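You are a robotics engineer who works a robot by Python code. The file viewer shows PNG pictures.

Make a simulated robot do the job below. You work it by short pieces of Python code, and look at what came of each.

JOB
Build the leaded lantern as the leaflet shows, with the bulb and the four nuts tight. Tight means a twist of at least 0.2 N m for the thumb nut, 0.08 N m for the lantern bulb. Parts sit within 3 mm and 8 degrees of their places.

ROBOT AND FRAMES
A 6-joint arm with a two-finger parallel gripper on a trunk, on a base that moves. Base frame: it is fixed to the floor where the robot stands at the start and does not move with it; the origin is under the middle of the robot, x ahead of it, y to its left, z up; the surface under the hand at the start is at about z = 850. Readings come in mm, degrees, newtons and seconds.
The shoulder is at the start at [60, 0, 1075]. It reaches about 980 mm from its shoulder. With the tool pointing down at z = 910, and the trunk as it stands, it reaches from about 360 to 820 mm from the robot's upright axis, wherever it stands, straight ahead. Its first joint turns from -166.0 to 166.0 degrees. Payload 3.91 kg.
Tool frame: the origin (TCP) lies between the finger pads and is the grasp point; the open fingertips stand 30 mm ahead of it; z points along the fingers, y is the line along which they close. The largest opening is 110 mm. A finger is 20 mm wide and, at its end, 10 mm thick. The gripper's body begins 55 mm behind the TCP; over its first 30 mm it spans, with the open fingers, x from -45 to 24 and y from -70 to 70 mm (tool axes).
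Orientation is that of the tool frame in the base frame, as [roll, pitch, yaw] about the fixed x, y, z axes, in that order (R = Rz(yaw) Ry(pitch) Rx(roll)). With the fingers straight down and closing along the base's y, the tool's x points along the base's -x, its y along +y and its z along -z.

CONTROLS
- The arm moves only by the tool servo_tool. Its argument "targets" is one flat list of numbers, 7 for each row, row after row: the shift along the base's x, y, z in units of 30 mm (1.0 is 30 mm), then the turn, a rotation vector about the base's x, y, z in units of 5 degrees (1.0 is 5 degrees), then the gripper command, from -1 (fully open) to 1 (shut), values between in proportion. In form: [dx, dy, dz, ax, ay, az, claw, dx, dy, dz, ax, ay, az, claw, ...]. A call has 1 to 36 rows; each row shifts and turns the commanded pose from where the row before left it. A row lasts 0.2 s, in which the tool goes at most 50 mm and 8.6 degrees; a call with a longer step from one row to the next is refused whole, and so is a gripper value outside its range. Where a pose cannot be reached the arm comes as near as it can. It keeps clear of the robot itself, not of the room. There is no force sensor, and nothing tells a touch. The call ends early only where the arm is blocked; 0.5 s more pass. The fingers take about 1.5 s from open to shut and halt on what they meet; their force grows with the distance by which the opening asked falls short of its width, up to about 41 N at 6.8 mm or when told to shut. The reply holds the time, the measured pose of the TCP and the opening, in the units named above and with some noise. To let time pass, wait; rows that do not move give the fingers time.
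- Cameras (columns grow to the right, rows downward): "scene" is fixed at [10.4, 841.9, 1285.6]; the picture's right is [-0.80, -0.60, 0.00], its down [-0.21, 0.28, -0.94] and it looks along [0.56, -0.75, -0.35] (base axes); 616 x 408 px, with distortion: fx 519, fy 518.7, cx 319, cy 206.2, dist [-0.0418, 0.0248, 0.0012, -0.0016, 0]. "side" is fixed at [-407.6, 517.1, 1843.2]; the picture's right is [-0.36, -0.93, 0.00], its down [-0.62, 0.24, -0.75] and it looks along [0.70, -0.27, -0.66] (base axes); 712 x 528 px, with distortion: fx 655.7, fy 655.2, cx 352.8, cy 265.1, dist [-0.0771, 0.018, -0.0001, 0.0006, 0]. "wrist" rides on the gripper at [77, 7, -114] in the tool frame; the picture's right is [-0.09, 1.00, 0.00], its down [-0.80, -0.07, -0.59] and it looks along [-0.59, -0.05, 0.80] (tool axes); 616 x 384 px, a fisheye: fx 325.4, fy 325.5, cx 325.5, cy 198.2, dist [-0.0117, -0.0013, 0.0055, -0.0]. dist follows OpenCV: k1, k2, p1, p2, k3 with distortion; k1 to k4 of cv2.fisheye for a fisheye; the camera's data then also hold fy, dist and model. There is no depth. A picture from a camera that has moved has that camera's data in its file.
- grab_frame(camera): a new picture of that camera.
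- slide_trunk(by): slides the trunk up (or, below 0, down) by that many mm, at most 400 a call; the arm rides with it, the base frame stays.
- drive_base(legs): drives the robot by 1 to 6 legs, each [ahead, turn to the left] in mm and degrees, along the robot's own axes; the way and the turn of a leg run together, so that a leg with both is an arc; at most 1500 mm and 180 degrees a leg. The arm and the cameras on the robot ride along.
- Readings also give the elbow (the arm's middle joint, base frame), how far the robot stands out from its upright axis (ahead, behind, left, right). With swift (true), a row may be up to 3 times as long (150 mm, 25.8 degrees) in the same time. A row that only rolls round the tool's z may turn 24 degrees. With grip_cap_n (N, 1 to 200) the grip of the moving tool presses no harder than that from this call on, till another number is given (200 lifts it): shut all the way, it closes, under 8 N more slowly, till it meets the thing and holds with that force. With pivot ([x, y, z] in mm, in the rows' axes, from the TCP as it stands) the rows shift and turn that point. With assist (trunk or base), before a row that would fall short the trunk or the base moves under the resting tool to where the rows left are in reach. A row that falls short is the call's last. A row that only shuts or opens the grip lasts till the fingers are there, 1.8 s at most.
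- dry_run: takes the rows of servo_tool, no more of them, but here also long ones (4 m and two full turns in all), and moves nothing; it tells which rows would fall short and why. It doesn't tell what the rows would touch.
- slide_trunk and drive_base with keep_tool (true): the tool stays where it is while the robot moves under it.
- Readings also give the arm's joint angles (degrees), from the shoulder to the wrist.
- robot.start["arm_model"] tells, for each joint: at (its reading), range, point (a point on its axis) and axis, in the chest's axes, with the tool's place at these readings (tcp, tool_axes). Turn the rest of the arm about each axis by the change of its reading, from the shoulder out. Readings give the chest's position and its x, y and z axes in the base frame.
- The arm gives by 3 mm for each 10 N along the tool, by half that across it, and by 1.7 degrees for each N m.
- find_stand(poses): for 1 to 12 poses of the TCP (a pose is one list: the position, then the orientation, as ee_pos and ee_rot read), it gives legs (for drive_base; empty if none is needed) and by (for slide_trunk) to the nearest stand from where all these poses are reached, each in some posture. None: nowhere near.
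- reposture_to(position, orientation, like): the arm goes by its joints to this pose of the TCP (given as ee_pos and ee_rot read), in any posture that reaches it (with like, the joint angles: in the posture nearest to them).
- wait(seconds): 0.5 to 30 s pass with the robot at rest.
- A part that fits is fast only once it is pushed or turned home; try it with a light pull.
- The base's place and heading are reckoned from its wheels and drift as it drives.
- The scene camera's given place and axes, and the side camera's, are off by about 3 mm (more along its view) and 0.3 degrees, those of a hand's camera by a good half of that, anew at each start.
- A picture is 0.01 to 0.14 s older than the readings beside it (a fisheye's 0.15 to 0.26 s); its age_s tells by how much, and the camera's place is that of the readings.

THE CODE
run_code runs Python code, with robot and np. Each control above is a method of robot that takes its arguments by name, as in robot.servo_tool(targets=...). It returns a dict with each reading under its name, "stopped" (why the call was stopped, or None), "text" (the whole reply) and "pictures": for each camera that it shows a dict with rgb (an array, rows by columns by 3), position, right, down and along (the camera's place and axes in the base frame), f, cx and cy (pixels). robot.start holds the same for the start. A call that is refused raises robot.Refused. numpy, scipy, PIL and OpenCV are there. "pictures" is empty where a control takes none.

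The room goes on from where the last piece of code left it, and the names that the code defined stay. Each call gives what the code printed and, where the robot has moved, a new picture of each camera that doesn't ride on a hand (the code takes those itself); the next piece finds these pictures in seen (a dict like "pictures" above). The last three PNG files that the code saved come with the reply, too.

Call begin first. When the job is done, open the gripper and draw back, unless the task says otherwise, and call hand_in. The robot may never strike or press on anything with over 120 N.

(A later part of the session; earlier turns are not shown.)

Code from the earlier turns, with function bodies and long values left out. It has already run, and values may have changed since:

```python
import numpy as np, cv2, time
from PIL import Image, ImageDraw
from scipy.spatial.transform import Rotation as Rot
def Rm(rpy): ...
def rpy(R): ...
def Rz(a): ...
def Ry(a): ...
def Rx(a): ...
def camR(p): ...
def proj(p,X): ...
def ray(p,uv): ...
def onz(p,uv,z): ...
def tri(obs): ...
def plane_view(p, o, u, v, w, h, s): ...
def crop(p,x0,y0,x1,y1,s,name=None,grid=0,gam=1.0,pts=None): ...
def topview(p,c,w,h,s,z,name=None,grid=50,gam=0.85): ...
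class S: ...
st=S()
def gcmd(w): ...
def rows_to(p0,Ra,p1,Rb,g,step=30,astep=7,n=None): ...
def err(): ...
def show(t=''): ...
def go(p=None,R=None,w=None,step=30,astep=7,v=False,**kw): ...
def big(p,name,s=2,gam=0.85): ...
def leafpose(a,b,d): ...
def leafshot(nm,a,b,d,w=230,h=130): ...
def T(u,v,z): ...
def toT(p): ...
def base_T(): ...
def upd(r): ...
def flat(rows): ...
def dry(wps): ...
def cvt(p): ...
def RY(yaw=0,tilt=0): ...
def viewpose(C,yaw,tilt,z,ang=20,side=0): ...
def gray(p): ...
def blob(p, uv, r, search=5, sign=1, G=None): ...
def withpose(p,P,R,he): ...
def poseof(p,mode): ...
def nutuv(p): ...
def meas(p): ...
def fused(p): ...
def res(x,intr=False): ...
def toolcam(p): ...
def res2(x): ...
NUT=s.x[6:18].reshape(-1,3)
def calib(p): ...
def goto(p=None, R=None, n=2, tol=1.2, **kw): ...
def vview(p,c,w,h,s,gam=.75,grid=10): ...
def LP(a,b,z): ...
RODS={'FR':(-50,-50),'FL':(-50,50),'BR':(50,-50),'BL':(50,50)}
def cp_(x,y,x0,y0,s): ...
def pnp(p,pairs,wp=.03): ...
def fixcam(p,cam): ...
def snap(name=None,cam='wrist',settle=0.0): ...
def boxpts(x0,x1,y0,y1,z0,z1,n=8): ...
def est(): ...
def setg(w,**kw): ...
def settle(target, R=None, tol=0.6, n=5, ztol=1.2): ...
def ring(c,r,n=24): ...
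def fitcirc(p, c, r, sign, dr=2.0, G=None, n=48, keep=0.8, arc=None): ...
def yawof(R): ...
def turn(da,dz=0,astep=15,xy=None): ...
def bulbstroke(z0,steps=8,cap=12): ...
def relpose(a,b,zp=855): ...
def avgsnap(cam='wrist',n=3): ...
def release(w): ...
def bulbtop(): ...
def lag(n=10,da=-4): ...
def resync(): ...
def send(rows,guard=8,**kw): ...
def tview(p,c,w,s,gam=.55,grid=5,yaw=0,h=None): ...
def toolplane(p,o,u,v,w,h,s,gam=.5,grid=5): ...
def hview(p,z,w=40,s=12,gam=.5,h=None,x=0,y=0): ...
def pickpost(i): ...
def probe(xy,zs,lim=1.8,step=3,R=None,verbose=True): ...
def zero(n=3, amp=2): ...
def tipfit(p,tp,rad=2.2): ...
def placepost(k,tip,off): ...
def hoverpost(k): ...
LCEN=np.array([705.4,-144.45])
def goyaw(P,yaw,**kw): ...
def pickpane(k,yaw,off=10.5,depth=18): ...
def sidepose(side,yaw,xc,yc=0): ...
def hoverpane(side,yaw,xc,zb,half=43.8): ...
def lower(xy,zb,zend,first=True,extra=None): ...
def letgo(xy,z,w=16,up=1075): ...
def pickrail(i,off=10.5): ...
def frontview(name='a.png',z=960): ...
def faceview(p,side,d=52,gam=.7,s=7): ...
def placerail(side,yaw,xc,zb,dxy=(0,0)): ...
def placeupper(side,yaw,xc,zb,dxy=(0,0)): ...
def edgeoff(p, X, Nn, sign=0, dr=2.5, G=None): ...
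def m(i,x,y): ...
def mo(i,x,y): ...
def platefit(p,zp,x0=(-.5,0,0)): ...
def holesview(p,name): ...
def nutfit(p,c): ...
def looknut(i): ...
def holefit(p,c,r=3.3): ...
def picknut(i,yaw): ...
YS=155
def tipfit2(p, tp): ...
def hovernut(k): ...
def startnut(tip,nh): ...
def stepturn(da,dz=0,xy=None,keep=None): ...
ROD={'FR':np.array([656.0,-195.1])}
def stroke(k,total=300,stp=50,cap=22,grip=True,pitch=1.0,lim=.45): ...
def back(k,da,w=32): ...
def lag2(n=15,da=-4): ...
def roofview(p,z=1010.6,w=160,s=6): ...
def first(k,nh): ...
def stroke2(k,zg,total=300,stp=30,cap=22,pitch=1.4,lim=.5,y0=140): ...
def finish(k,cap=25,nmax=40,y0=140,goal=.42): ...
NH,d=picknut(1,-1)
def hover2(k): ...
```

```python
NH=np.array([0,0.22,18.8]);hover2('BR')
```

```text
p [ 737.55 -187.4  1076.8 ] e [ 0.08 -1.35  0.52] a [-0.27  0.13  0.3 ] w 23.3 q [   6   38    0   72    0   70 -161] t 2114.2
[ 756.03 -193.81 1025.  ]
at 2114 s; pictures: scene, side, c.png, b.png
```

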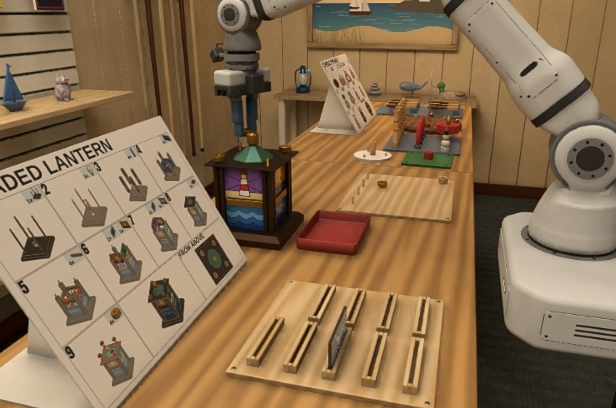

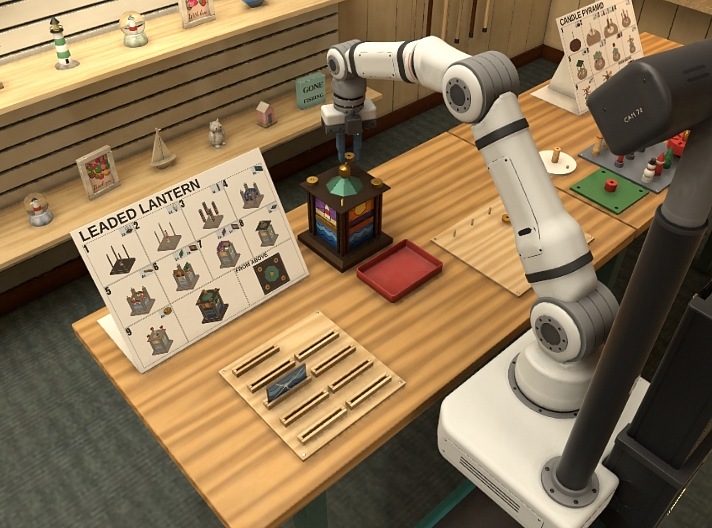

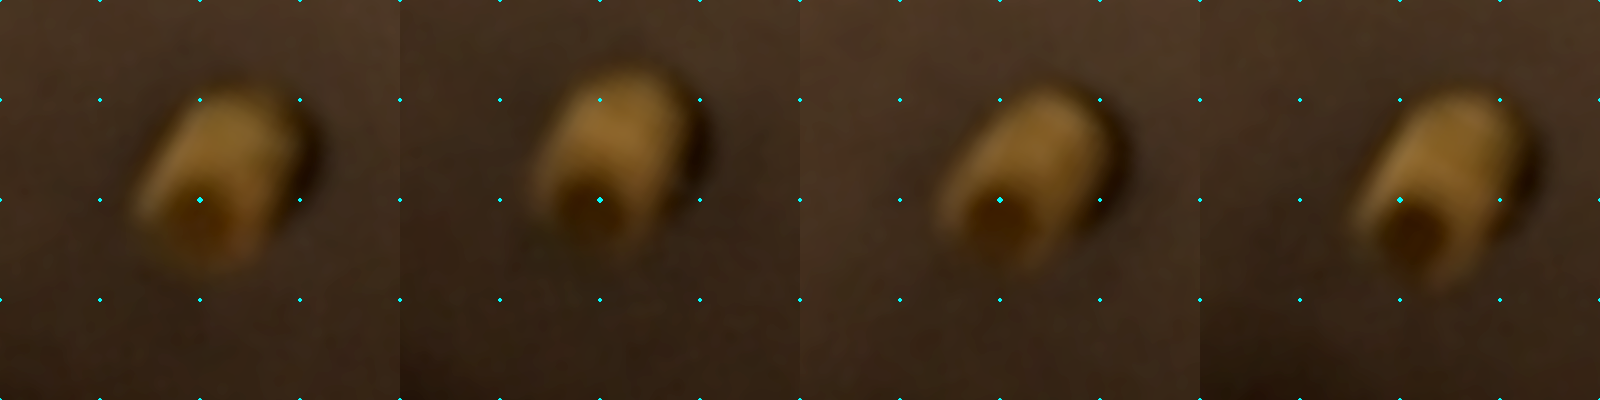

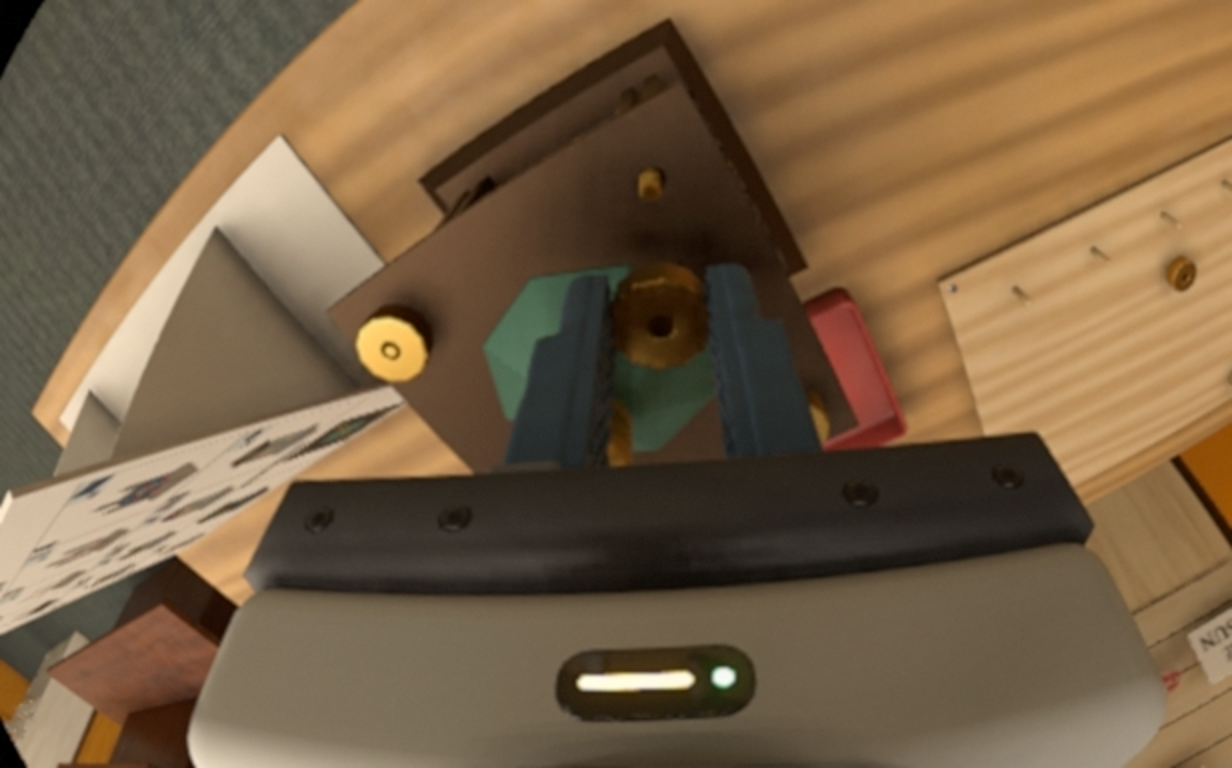

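```python
ROD['BR']=np.array([755.35,-193.75])
xy,p=startnut(ROD['BR'],NH)
```

```text
(array([ 0.65,  1.24, -1.06]), array([-0.24,  0.05,  0.23]))
1059.5 [0.36 0.72 0.35] [-0.22  0.04  0.22] 23.3
1058 [-0.16  0.94 -0.85] [-0.26  0.07  0.21] 23.3
1056.5 [ 0.06  0.79 -0.44] [-0.29  0.01  0.21] 23.3
1055 [0.66 0.02 0.27] [-0.28  0.03  0.2 ] 23.3
1053.5 [ 0.98 -1.02 -0.47] [-0.21  0.08  0.19] 23.3
1052 [ 0.3  -1.35 -0.16] [-0.25 -0.05  0.23] 23.3
1050.5 [ 0.35 -0.4  -0.98] [-0.13 -0.15 -0.24] 23.3
1049 [ 0.04 -0.8  -0.06] [-0.2  -0.24 -0.31] 23.3
1047.5 [ 0.05 -0.8   1.44] [-0.2  -0.25 -0.31] 23.3
stop at [ 755.5  -194.35 1048.94] nut bottom 1015.6375497372253 (array([ 0.25,  0.02, 18.8 ]), np.float64(3.0875268157282876), np.float64(0.17736503716861202), np.float64(0.75))
at 2132 s; pictures: scene, side, a.png
```

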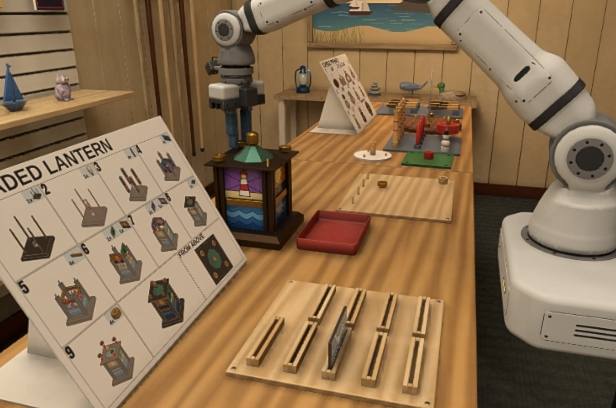

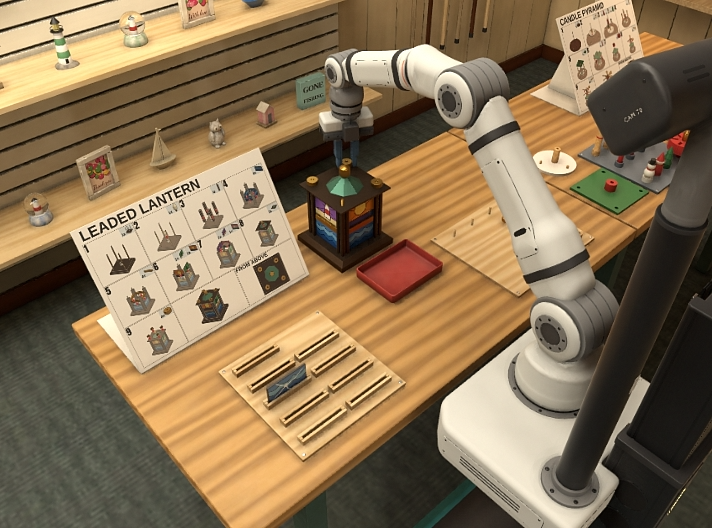

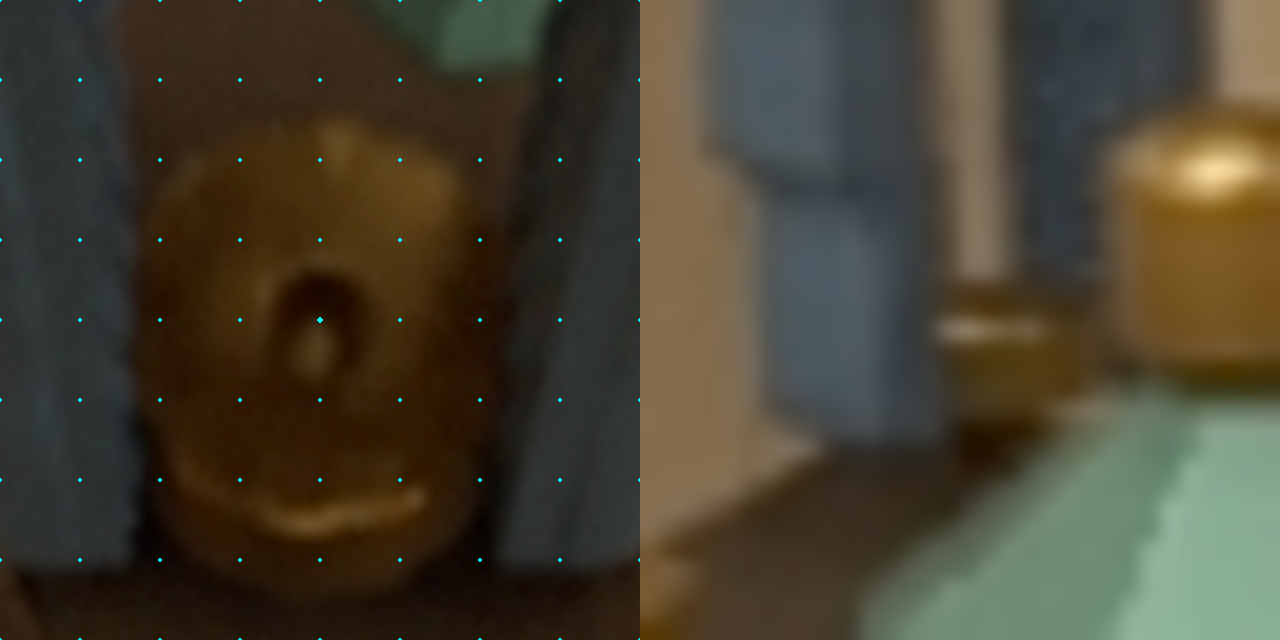

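```python
go(st.cp+[0,0,.6],step=2)
ax=first('BR',NH)
```

```text
yaw 110 z 1048.67 e [-0.4  -0.06  1.36] a [-0.27 -0.05 -0.14] w 23.3 hole [ 0.25 -0.   19.4 ]
yaw 65 z 1048.16 e [-0.04  0.03  1.04] a [-0.14  0.17 -0.35] w 23.3 hole [ 0.18  0.15 19.4 ]
yaw 20 z 1048.44 e [ 0.06 -0.1   1.51] a [ 0.01  0.18 -0.42] w 23.3 hole [-0.07  0.2  19.4 ]
yaw -25 z 1047.61 e [0.35 0.83 0.87] a [ 0.21  0.13 -0.38] w 23.3 hole [-0.46  0.26 19.4 ]
yaw -70 z 1048.16 e [-0.14 -0.83  1.61] a [ 0.25 -0.11 -0.23] w 23.3 hole [-0.37  0.25 19.4 ]
yaw -115 z 1047.68 e [0.39 0.24 1.32] a [ 0.2  -0.17 -0.35] w 23.3 hole [-0.41  0.22 19.4 ]
yaw -160 z 1048.13 e [-0.   -0.37  1.96] a [ 0.   -0.19 -0.15] w 23.3 hole [ 1.2   0.31 19.4 ]
axis [ 755.38 -193.79 1048.12]
pull 1 [ 755.3  -193.93 1048.13] [ 0.03 -0.39 -1.  ]
pull 2.5 [ 755.3  -193.94 1048.14] [ 0.02 -0.4  -2.49]
pull 0 [ 755.3  -193.93 1048.13] [ 0.02 -0.39 -0.  ]
at 2146 s; pictures: scene, side, a.png
```

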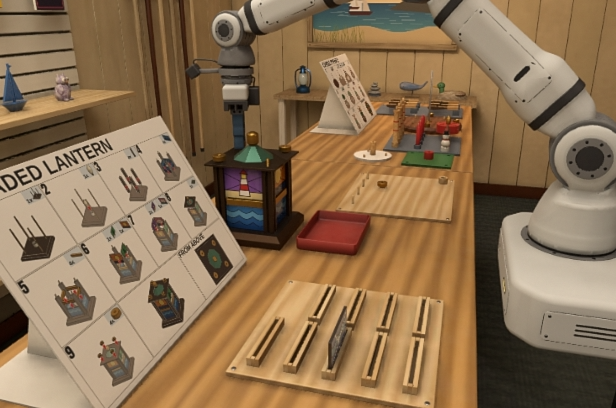

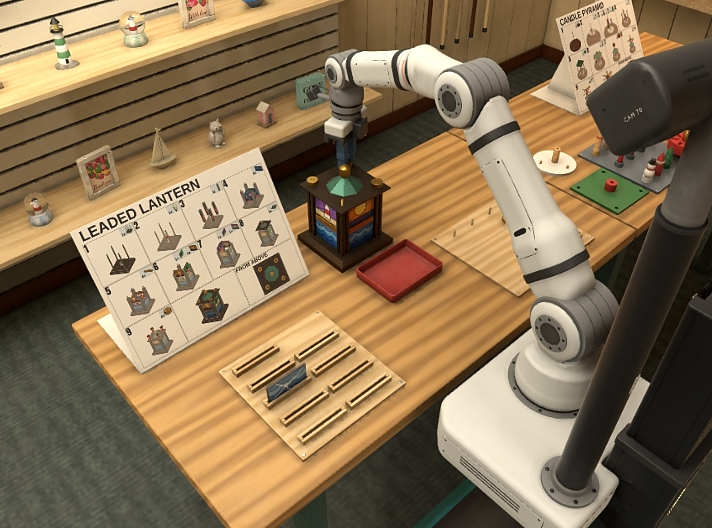

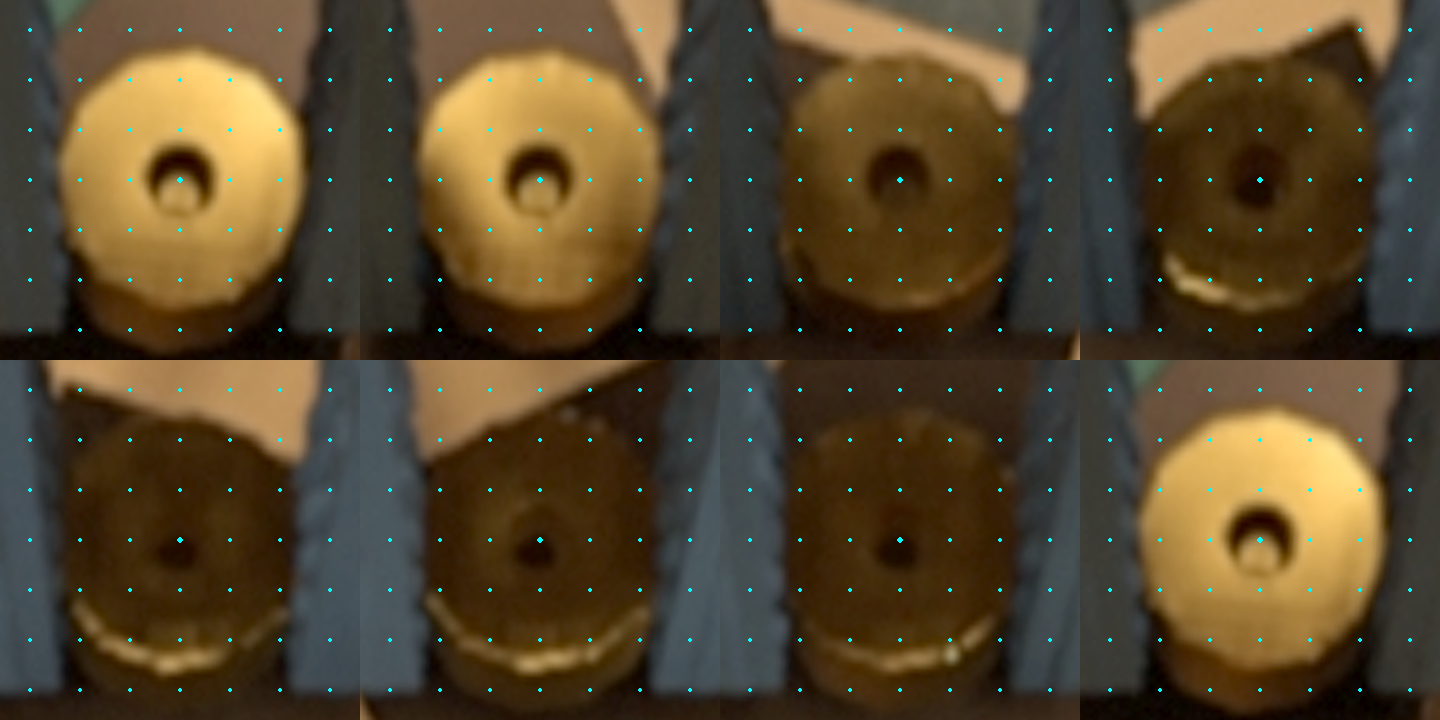

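```python
for zg in (1046.8,1045.6,1044.6,1044.0):
    if not stroke2('BR',zg,stp=30 if zg>1044.2 else 20,lim=.65): break
```

```text
grip [ 755.04 -193.65 1046.23] 24.6
z [1046.7 1046.2 1045.9 1046.  1045.6 1045.7 1045.9 1045.7 1044.9 1045. ] 
lag [ 0.28  0.28  0.19  0.07 -0.05  0.08 -0.04  0.49  0.13  0.12] 
w [24.6 24.6 25.  25.  25.  25.  24.9 24.9 24.9 24.3] 
mean xy [ 755.99 -193.74]
grip [ 755.52 -193.41 1045.32] 25.1
z [1045.3 1045.5 1045.5 1045.2 1045.  1044.8 1044.8 1045.1 1045.  1044.4] 
lag [0.   0.19 0.1  0.24 0.35 0.04 0.28 0.26 0.09 0.07] 
w [25.1 25.1 25.1 25.1 25.1 25.1 25.1 25.1 25.1 25.1] 
mean xy [ 755.76 -193.63]
grip [ 756.84 -193.98 1043.95] 23.1
z [1043.4 1043.6 1043.9 1043.  1043.3 1043.1 1042.9 1043.1 1043.3 1043.3] 
lag [ 0.12 -0.06  0.13  0.    0.    0.02 -0.03 -0.15 -0.05 -0.15] 
w [23.1 23.1 23.1 23.1 23.1 23.1 23.1 23.1 23.1 23.1] 
mean xy [ 755.8  -193.75]
grip [ 754.99 -194.18 1043.7 ] 25.0
z [1043.2 1043.8 1043.6 1043.1 1043.3 1043.1 1043.  1042.7 1042.9 1043.  1042.9 1042.7 1042.6 1042.7 1042.6] 
lag [ 0.04 -0.02 -0.06 -0.11  0.28  0.15  0.1   0.07  0.2   0.16 -0.01  0.31  0.24  0.14  0.39] 
w [25.  25.  25.  25.  25.  25.  25.  25.  25.  25.  25.  25.  24.9 24.9 24.9] 
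mean xy [ 755.05 -194.21]
at 2243 s; pictures: scene, side, a.png
```

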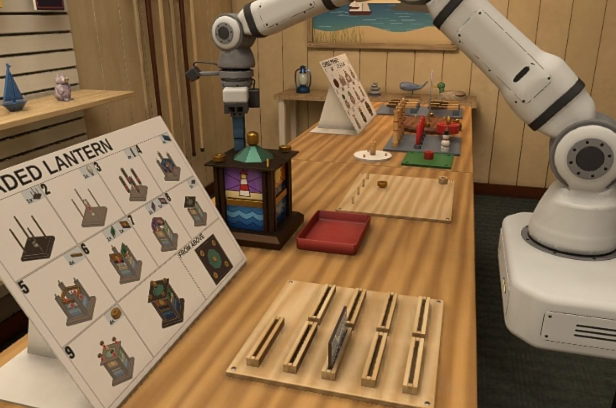

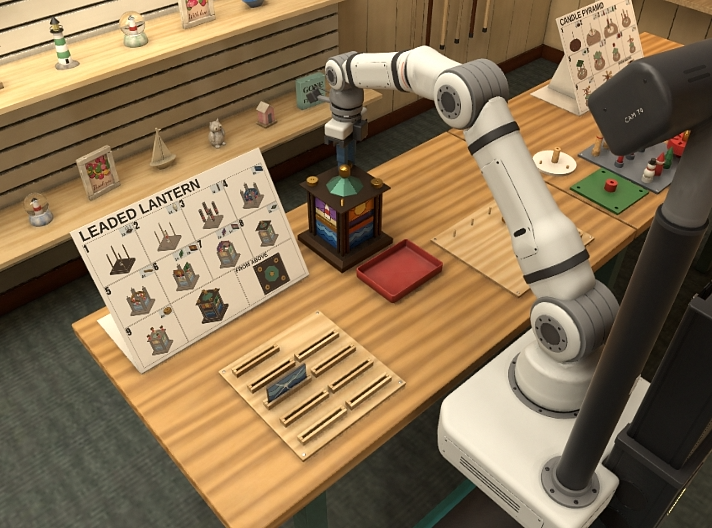

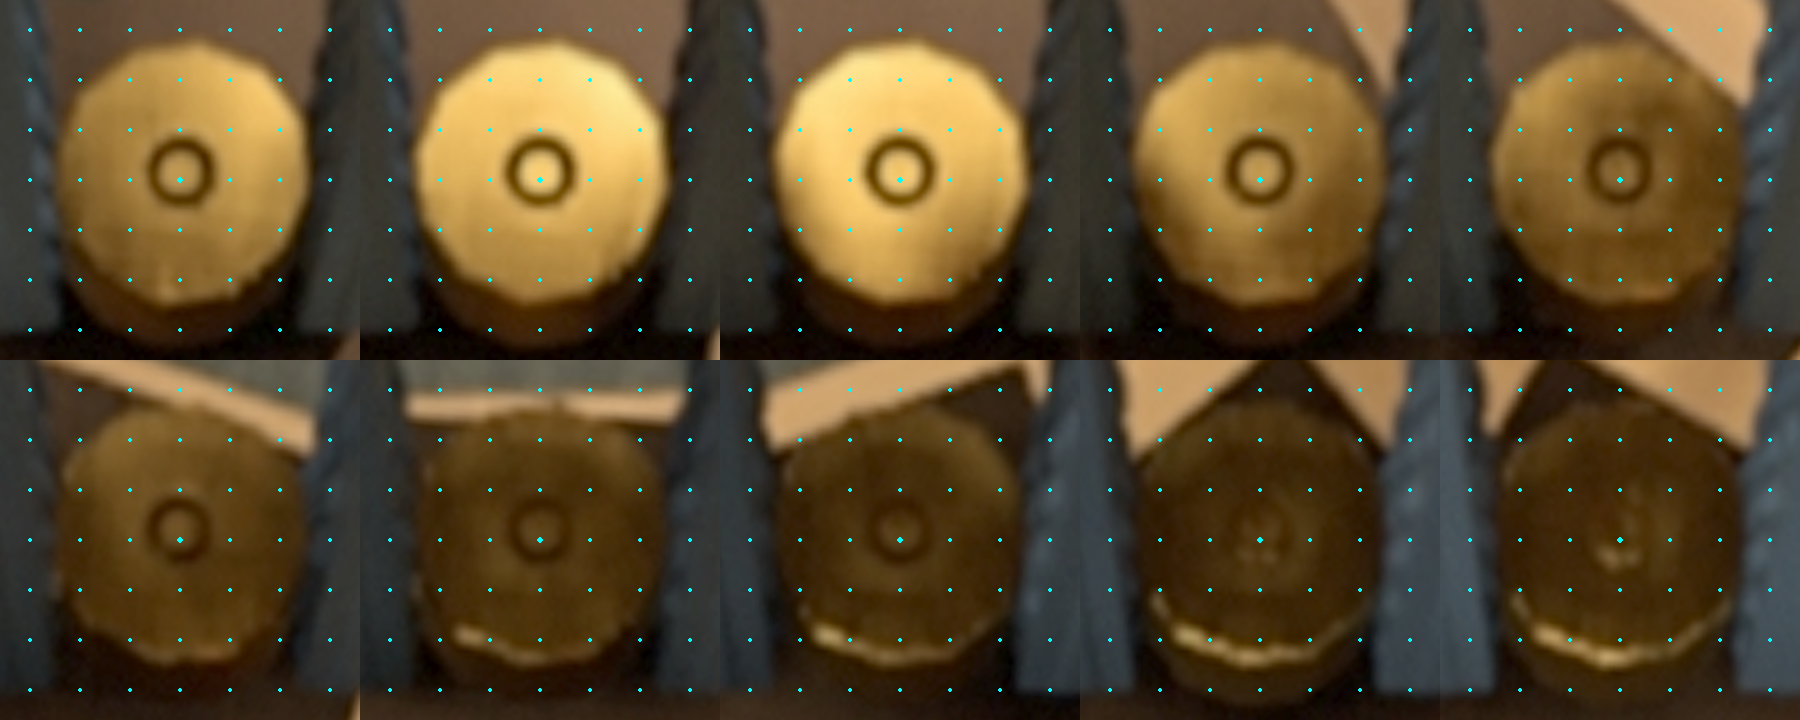

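```python
def finish(k,cap=25,nmax=64,y0=140,goal=.45):
    setg(32);turn(y0-yawof(st.cR),1043.5-st.cp[2],22,ROD[k]);zero(3,1)
    b=lag2(10,-4)[:,0].mean()
    setg(0,grip_cap_n=cap);o=[];K=[];wmin=99
    for i in range(nmax):
        turn(-4,0,4);p=snap();e=Rot.from_matrix(p['R']@st.cR.T).as_rotvec(degrees=True)[2];o.append(((e-b)/1.7,st.w));K.append(p)
        wmin=min(wmin,st.w);t5=np.mean([x[0] for x in o[-5:]])
        if i>=5 and (t5>goal or (t5>.3 and wmin<23.6 and st.w>wmin+.6)): break
    o=np.array(o);print('torque',o[:,0],'\nw',o[:,1],'last5',o[-5:,0].mean(),'yaw',yawof(st.cR),p['P'])
    return o,K
o,K=finish('BR')
```

```text
[ 0.38  0.28  0.26  0.42  0.4   0.09  0.01  0.21 -0.01  0.4 ] [31.6 31.6 31.6 31.6 31.6 31.6 31.6 31.6 31.6 31.6] mean 0.244 +- 0.049
torque [ 0.12  0.17 -0.18  0.05  0.04  0.32  0.11  0.32  0.19  0.29  0.1   0.36  0.24  0.35  0.15  0.13  0.11  0.21  0.35  0.26  0.29  0.36  0.37  0.34  0.27  0.25
  0.33] 
w [24.9 24.8 24.3 24.1 23.3 23.2 23.2 23.2 23.2 23.2 23.2 23.2 23.2 23.2 23.2 23.2 23.2 23.2 23.2 23.3 23.3 23.3 23.3 23.3 23.3 23.6 23.9] last5 0.31079851652958246 yaw -8.000000000000032 [ 756.35 -194.04 1042.81]
at 2272 s; pictures: scene, side
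```

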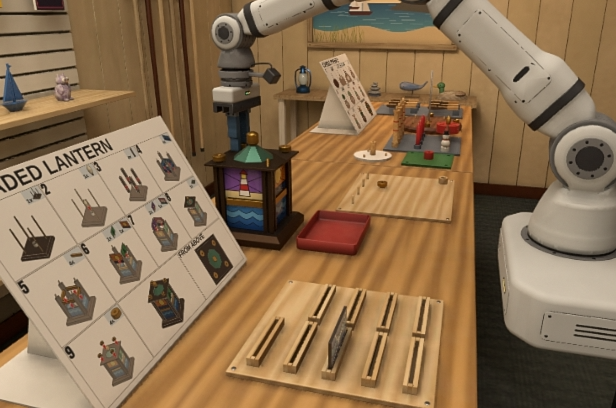

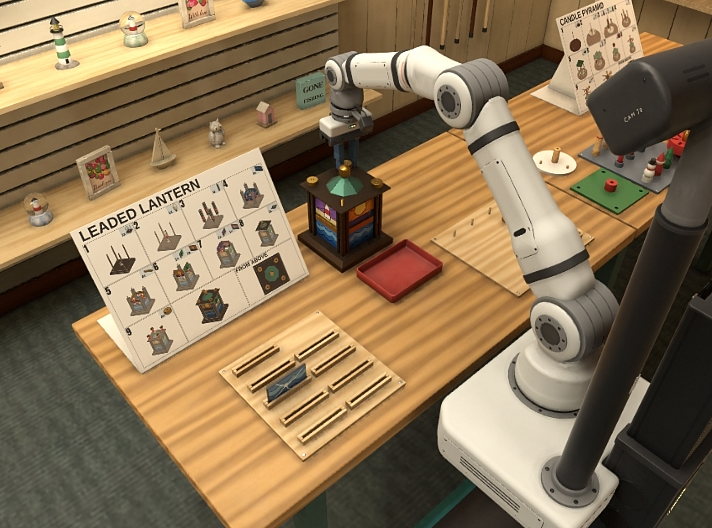

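```python
send([[0,0,0,0,0,0,1]],grip_cap_n=28)
o=[];wmin=99
for i in range(24):
    turn(-4,0,4);p=snap();e=Rot.from_matrix(p['R']@st.cR.T).as_rotvec(degrees=True)[2];o.append(((e-.244)/1.7,st.w))
    if i>3: wmin=min(wmin,st.w)
    if i>6 and wmin<23.6 and st.w>wmin+.5: break
o=np.array(o);print(o[:,0],o[:,1],yawof(st.cR))
```

```text
[ 0.25  0.28  0.21  0.1   0.26  0.11  0.02 -0.03 -0.14  0.08  0.2   0.48  0.47  0.51  0.51  0.5   0.36  0.35] [24.  24.5 24.8 24.9 24.9 24.8 24.6 24.3 23.7 23.5 23.5 23.6 23.6 23.6 23.6 23.6 23.9 24.5] -80.00000000000004
at 2283 s; pictures: scene, side
```

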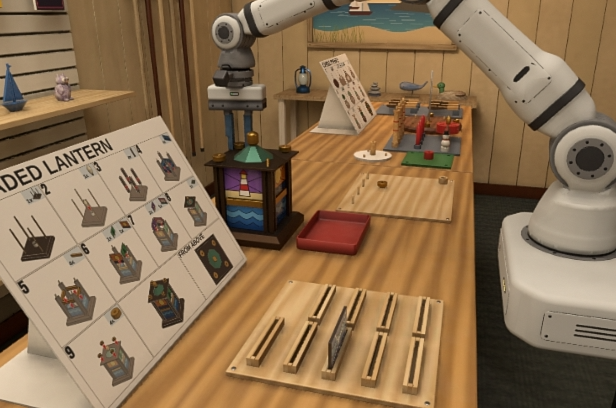

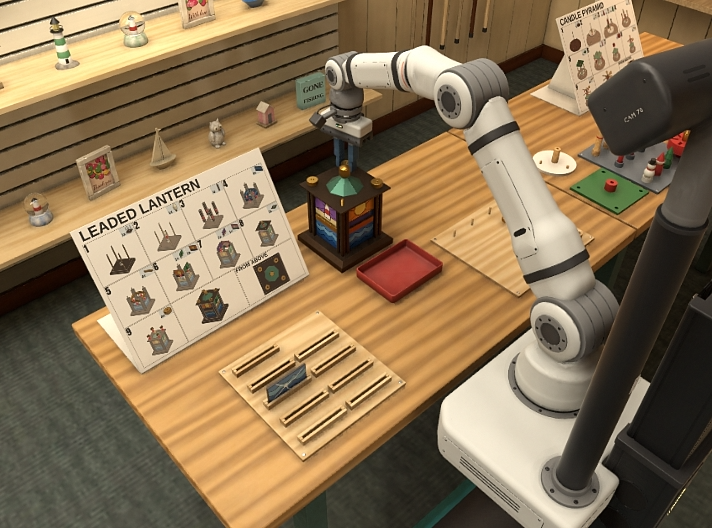

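```python
setg(32);go([st.cp[0],st.cp[1],1075],step=8,grip_cap_n=200);go([st.cp[0],st.cp[1],1130])
goyaw([660,-240,1130],0)
f=looknut(0)
```

```text
[(array([ 493.68, -486.76,  871.66]), np.float64(-3.1860643466795646), np.float64(0.12602980854919954)), (array([ 495.98, -487.71,  871.66]), np.float64(-14.672356324276508), np.float64(0.09638157385151462))]
at 2295 s; pictures: scene, side, c.png
```

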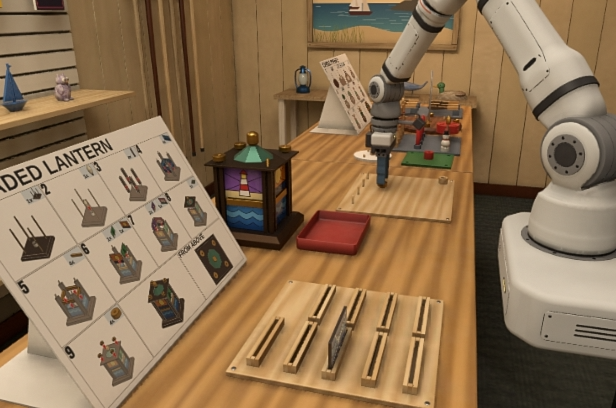

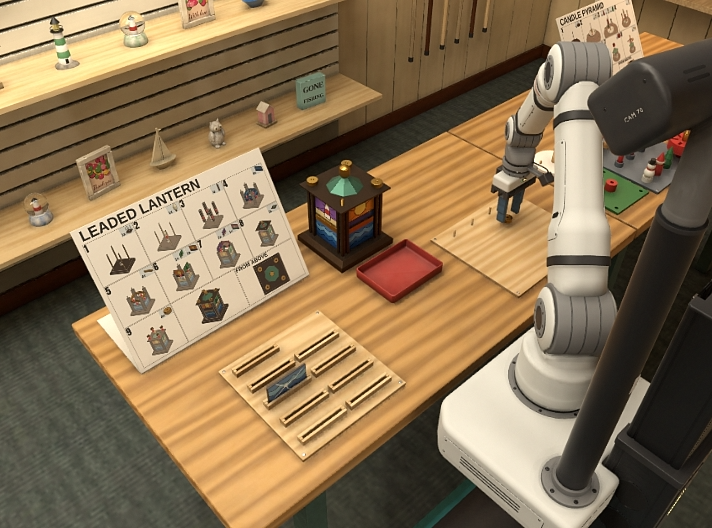

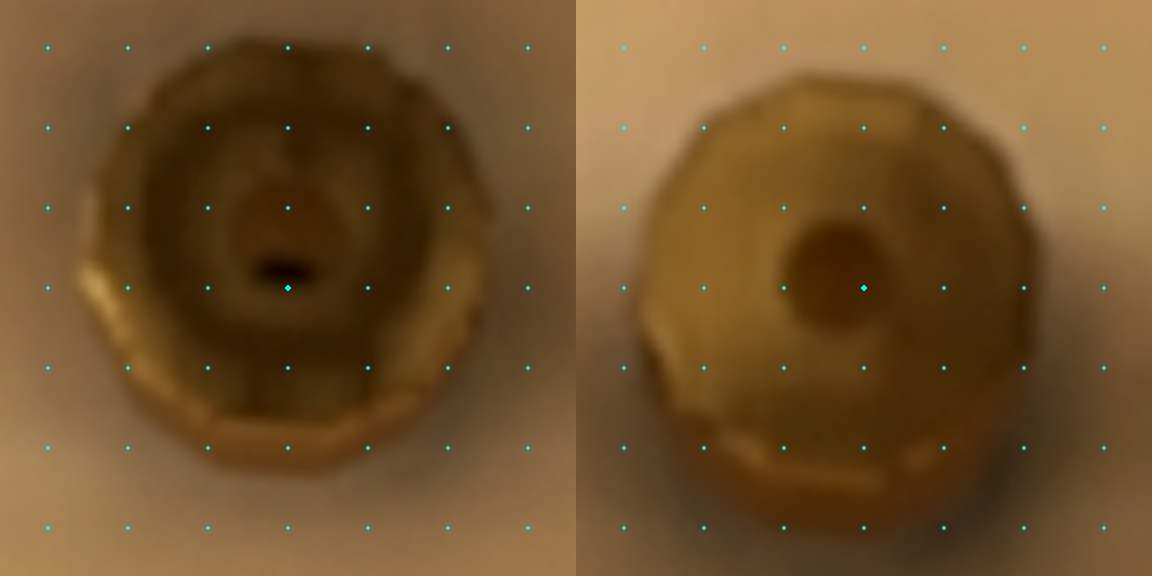

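```python
setg(35)
NH,d=picknut(0,-5);print(NH)
hover2('FL')
```

```text
(array([-0.06, -1.65, -0.68]), array([0.04, 0.08, 0.27]))
grip [ 496.02 -486.04  890.21] 23.4
[(array([-0.06,  0.16, 18.51]), np.float64(3.485957819238574), np.float64(0.10439122571195611), np.float64(0.5833333333333334)), (array([-0.01,  0.22, 18.51]), np.float64(3.7666903929205726), np.float64(0.1473922195777938), np.float64(0.5)), (array([-0.09,  0.17, 18.51]), np.float64(3.780486282111009), np.float64(0.15821495045893297), np.float64(0.4375))] 23.4
[-0.09  0.17 18.51]
 p [ 636.8   -87.93 1075.7 ] e [ 0.04 -1.   -0.17] a [ 0.  -0.   0.4] w 23.4 q [  -3   23    0   96    0   61 -151] t 2326.4
[ 654.77  -95.09 1025.  ]
at 2326 s; pictures: scene, side, a.png, c.png, b.png
```

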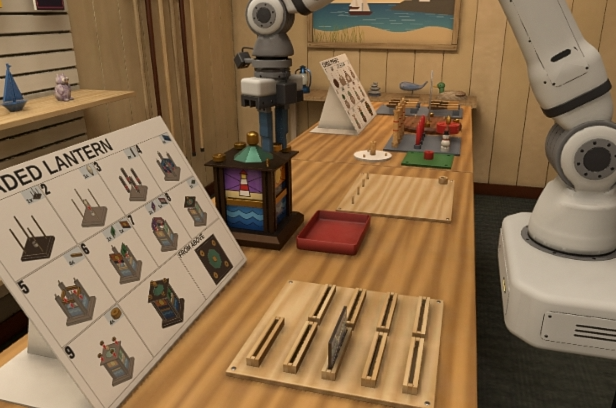

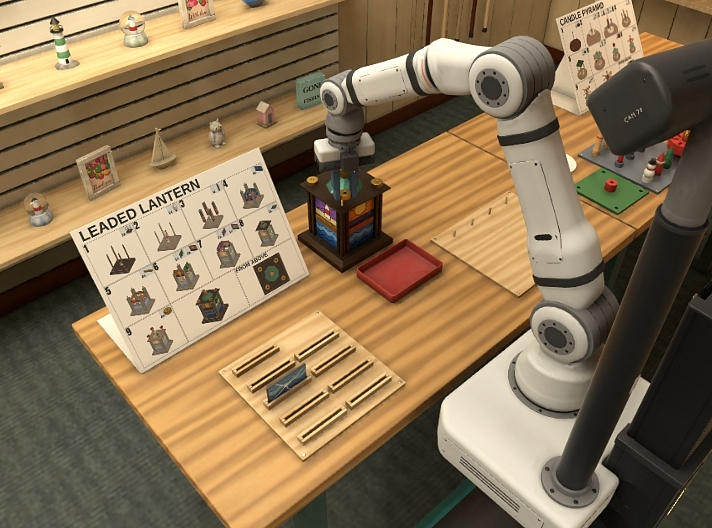

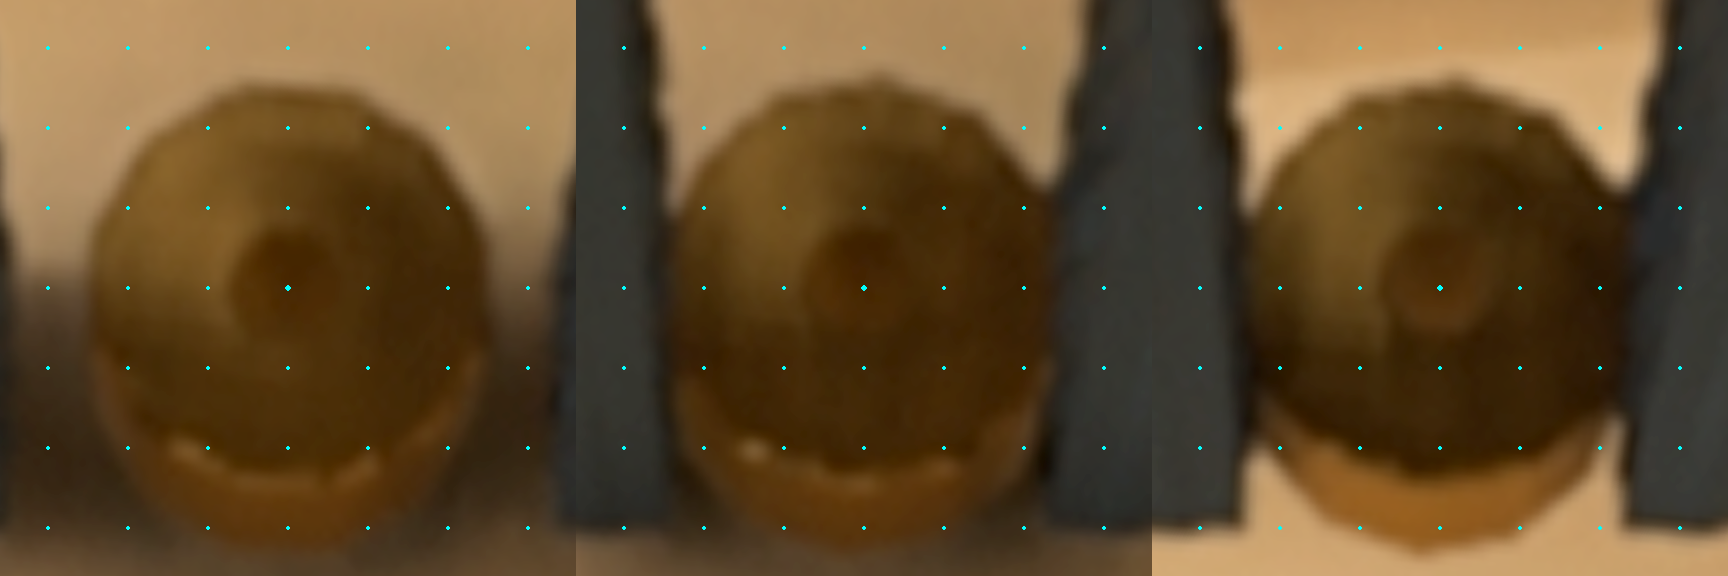

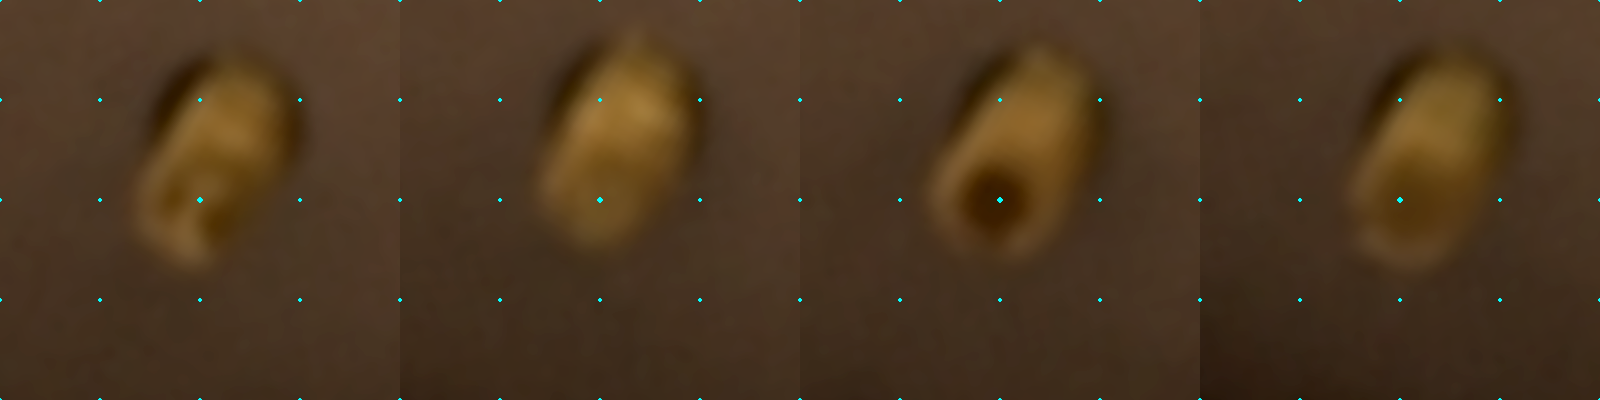

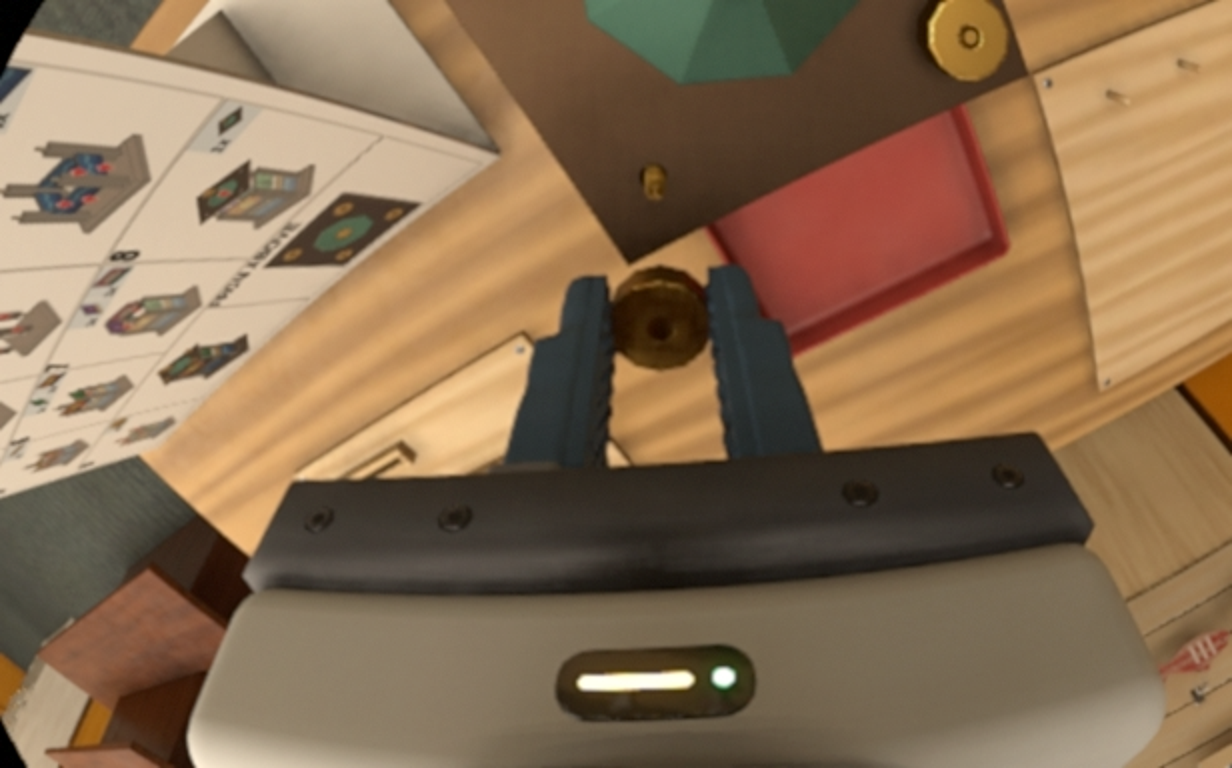

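```python
NH=np.array([-0.4,0.2,18.6]);ROD['FL']=np.array([654.7,-95.1])
xy,p=startnut(ROD['FL'],NH)
```

```text
(array([-0.03, -0.05,  0.31]), array([-0.02, -0.03,  0.35]))
1059.5 [-1.15 -0.44 -0.15] [-0.04  0.02 -0.2 ] 23.4
1058 [-0.63 -0.32  0.95] [-0.08  0.04 -0.19] 23.4
1056.5 [ 0.28 -1.11  0.94] [-0.13 -0.03 -0.21] 23.4
1055 [-0.71 -0.28  0.86] [-0.06 -0.04 -0.22] 23.4
1053.5 [ 0.17 -1.88  0.39] [-0.05  0.01 -0.18] 23.4
1052 [-0.02 -0.92 -0.08] [-0.09 -0.   -0.19] 23.4
1050.5 [ 0.9  -0.43  0.04] [-0.03 -0.   -0.18] 23.4
1049 [-0.1  -0.25  0.05] [-0.09 -0.03 -0.18] 23.1
1047.5 [-0.11 -0.28  1.55] [-0.08 -0.04 -0.17] 23.1
stop at [ 655.04  -95.37 1049.05] nut bottom 1015.750109011916 (array([-0.33, -0.05, 18.6 ]), np.float64(2.996684062734888), np.float64(0.08808200538279737), np.float64(1.0))
at 2344 s; pictures: scene, side, a.png
```

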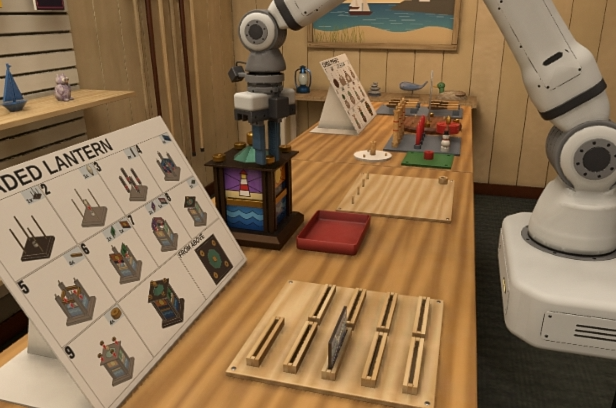

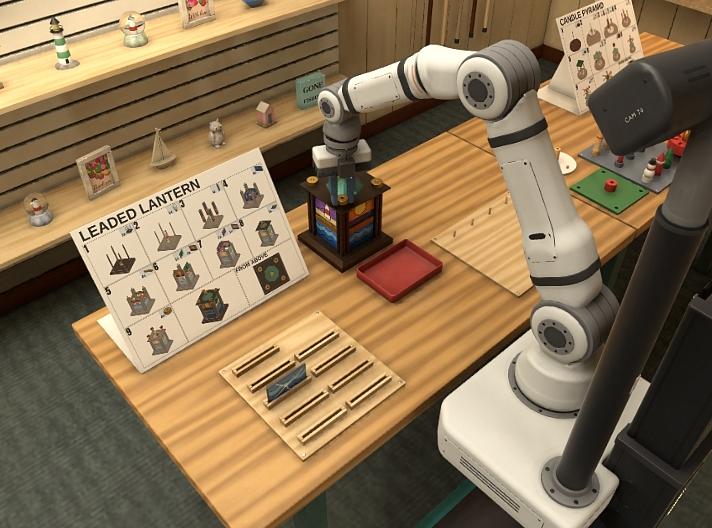

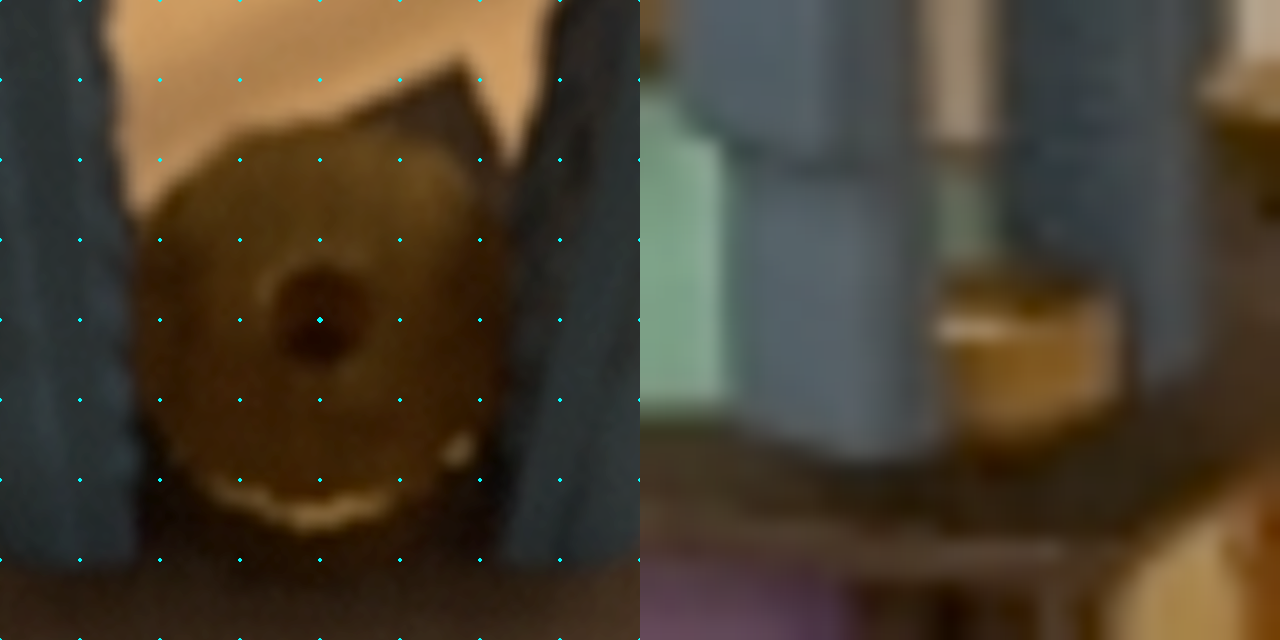

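```python
go(st.cp+[0,0,.6],step=2)
ax=first('FL',NH)
```

```text
yaw 110 z 1048.67 e [-0.32 -0.33  1.36] a [-0.07 -0.17 -0.19] w 23.1 hole [-0.41 -0.03 19.4 ]
yaw 65 z 1047.78 e [-0.42 -0.05  0.66] a [-0.15  0.09 -0.39] w 23.1 hole [-0.38  0.14 19.4 ]
yaw 20 z 1049.05 e [-0.31  0.59  2.12] a [-0.03  0.3  -0.13] w 23.1 hole [-0.57  0.17 19.4 ]
yaw -25 z 1048.31 e [0.37 0.27 1.57] a [ 0.22  0.1  -0.4 ] w 23.1 hole [-0.75  0.07 19.4 ]
yaw -70 z 1048.16 e [-0.96 -0.48  1.61] a [ 0.2   0.06 -0.16] w 23.1 hole [-0.79  0.42 19.4 ]
yaw -115 z 1048.12 e [ 0.09 -0.08  1.76] a [ 0.14  0.   -0.26] w 23.1 hole [-0.71  0.27 19.4 ]
yaw -160 z 1047.89 e [ 0.76 -0.93  1.72] a [ 0.04 -0.38 -0.28] w 23.1 hole [-0.59  0.15 19.4 ]
axis [ 654.59  -95.25 1048.28]
pull 1 [ 655.84  -95.76 1047.87] [ 0.83 -0.99 -1.02]
pull 2.5 [ 654.62  -95.44 1047.93] [-0.39 -0.67 -2.47]
pull 0 [ 654.22  -95.43 1048.15] [-0.79 -0.65  0.26]
at 2358 s; pictures: scene, side, a.png
```

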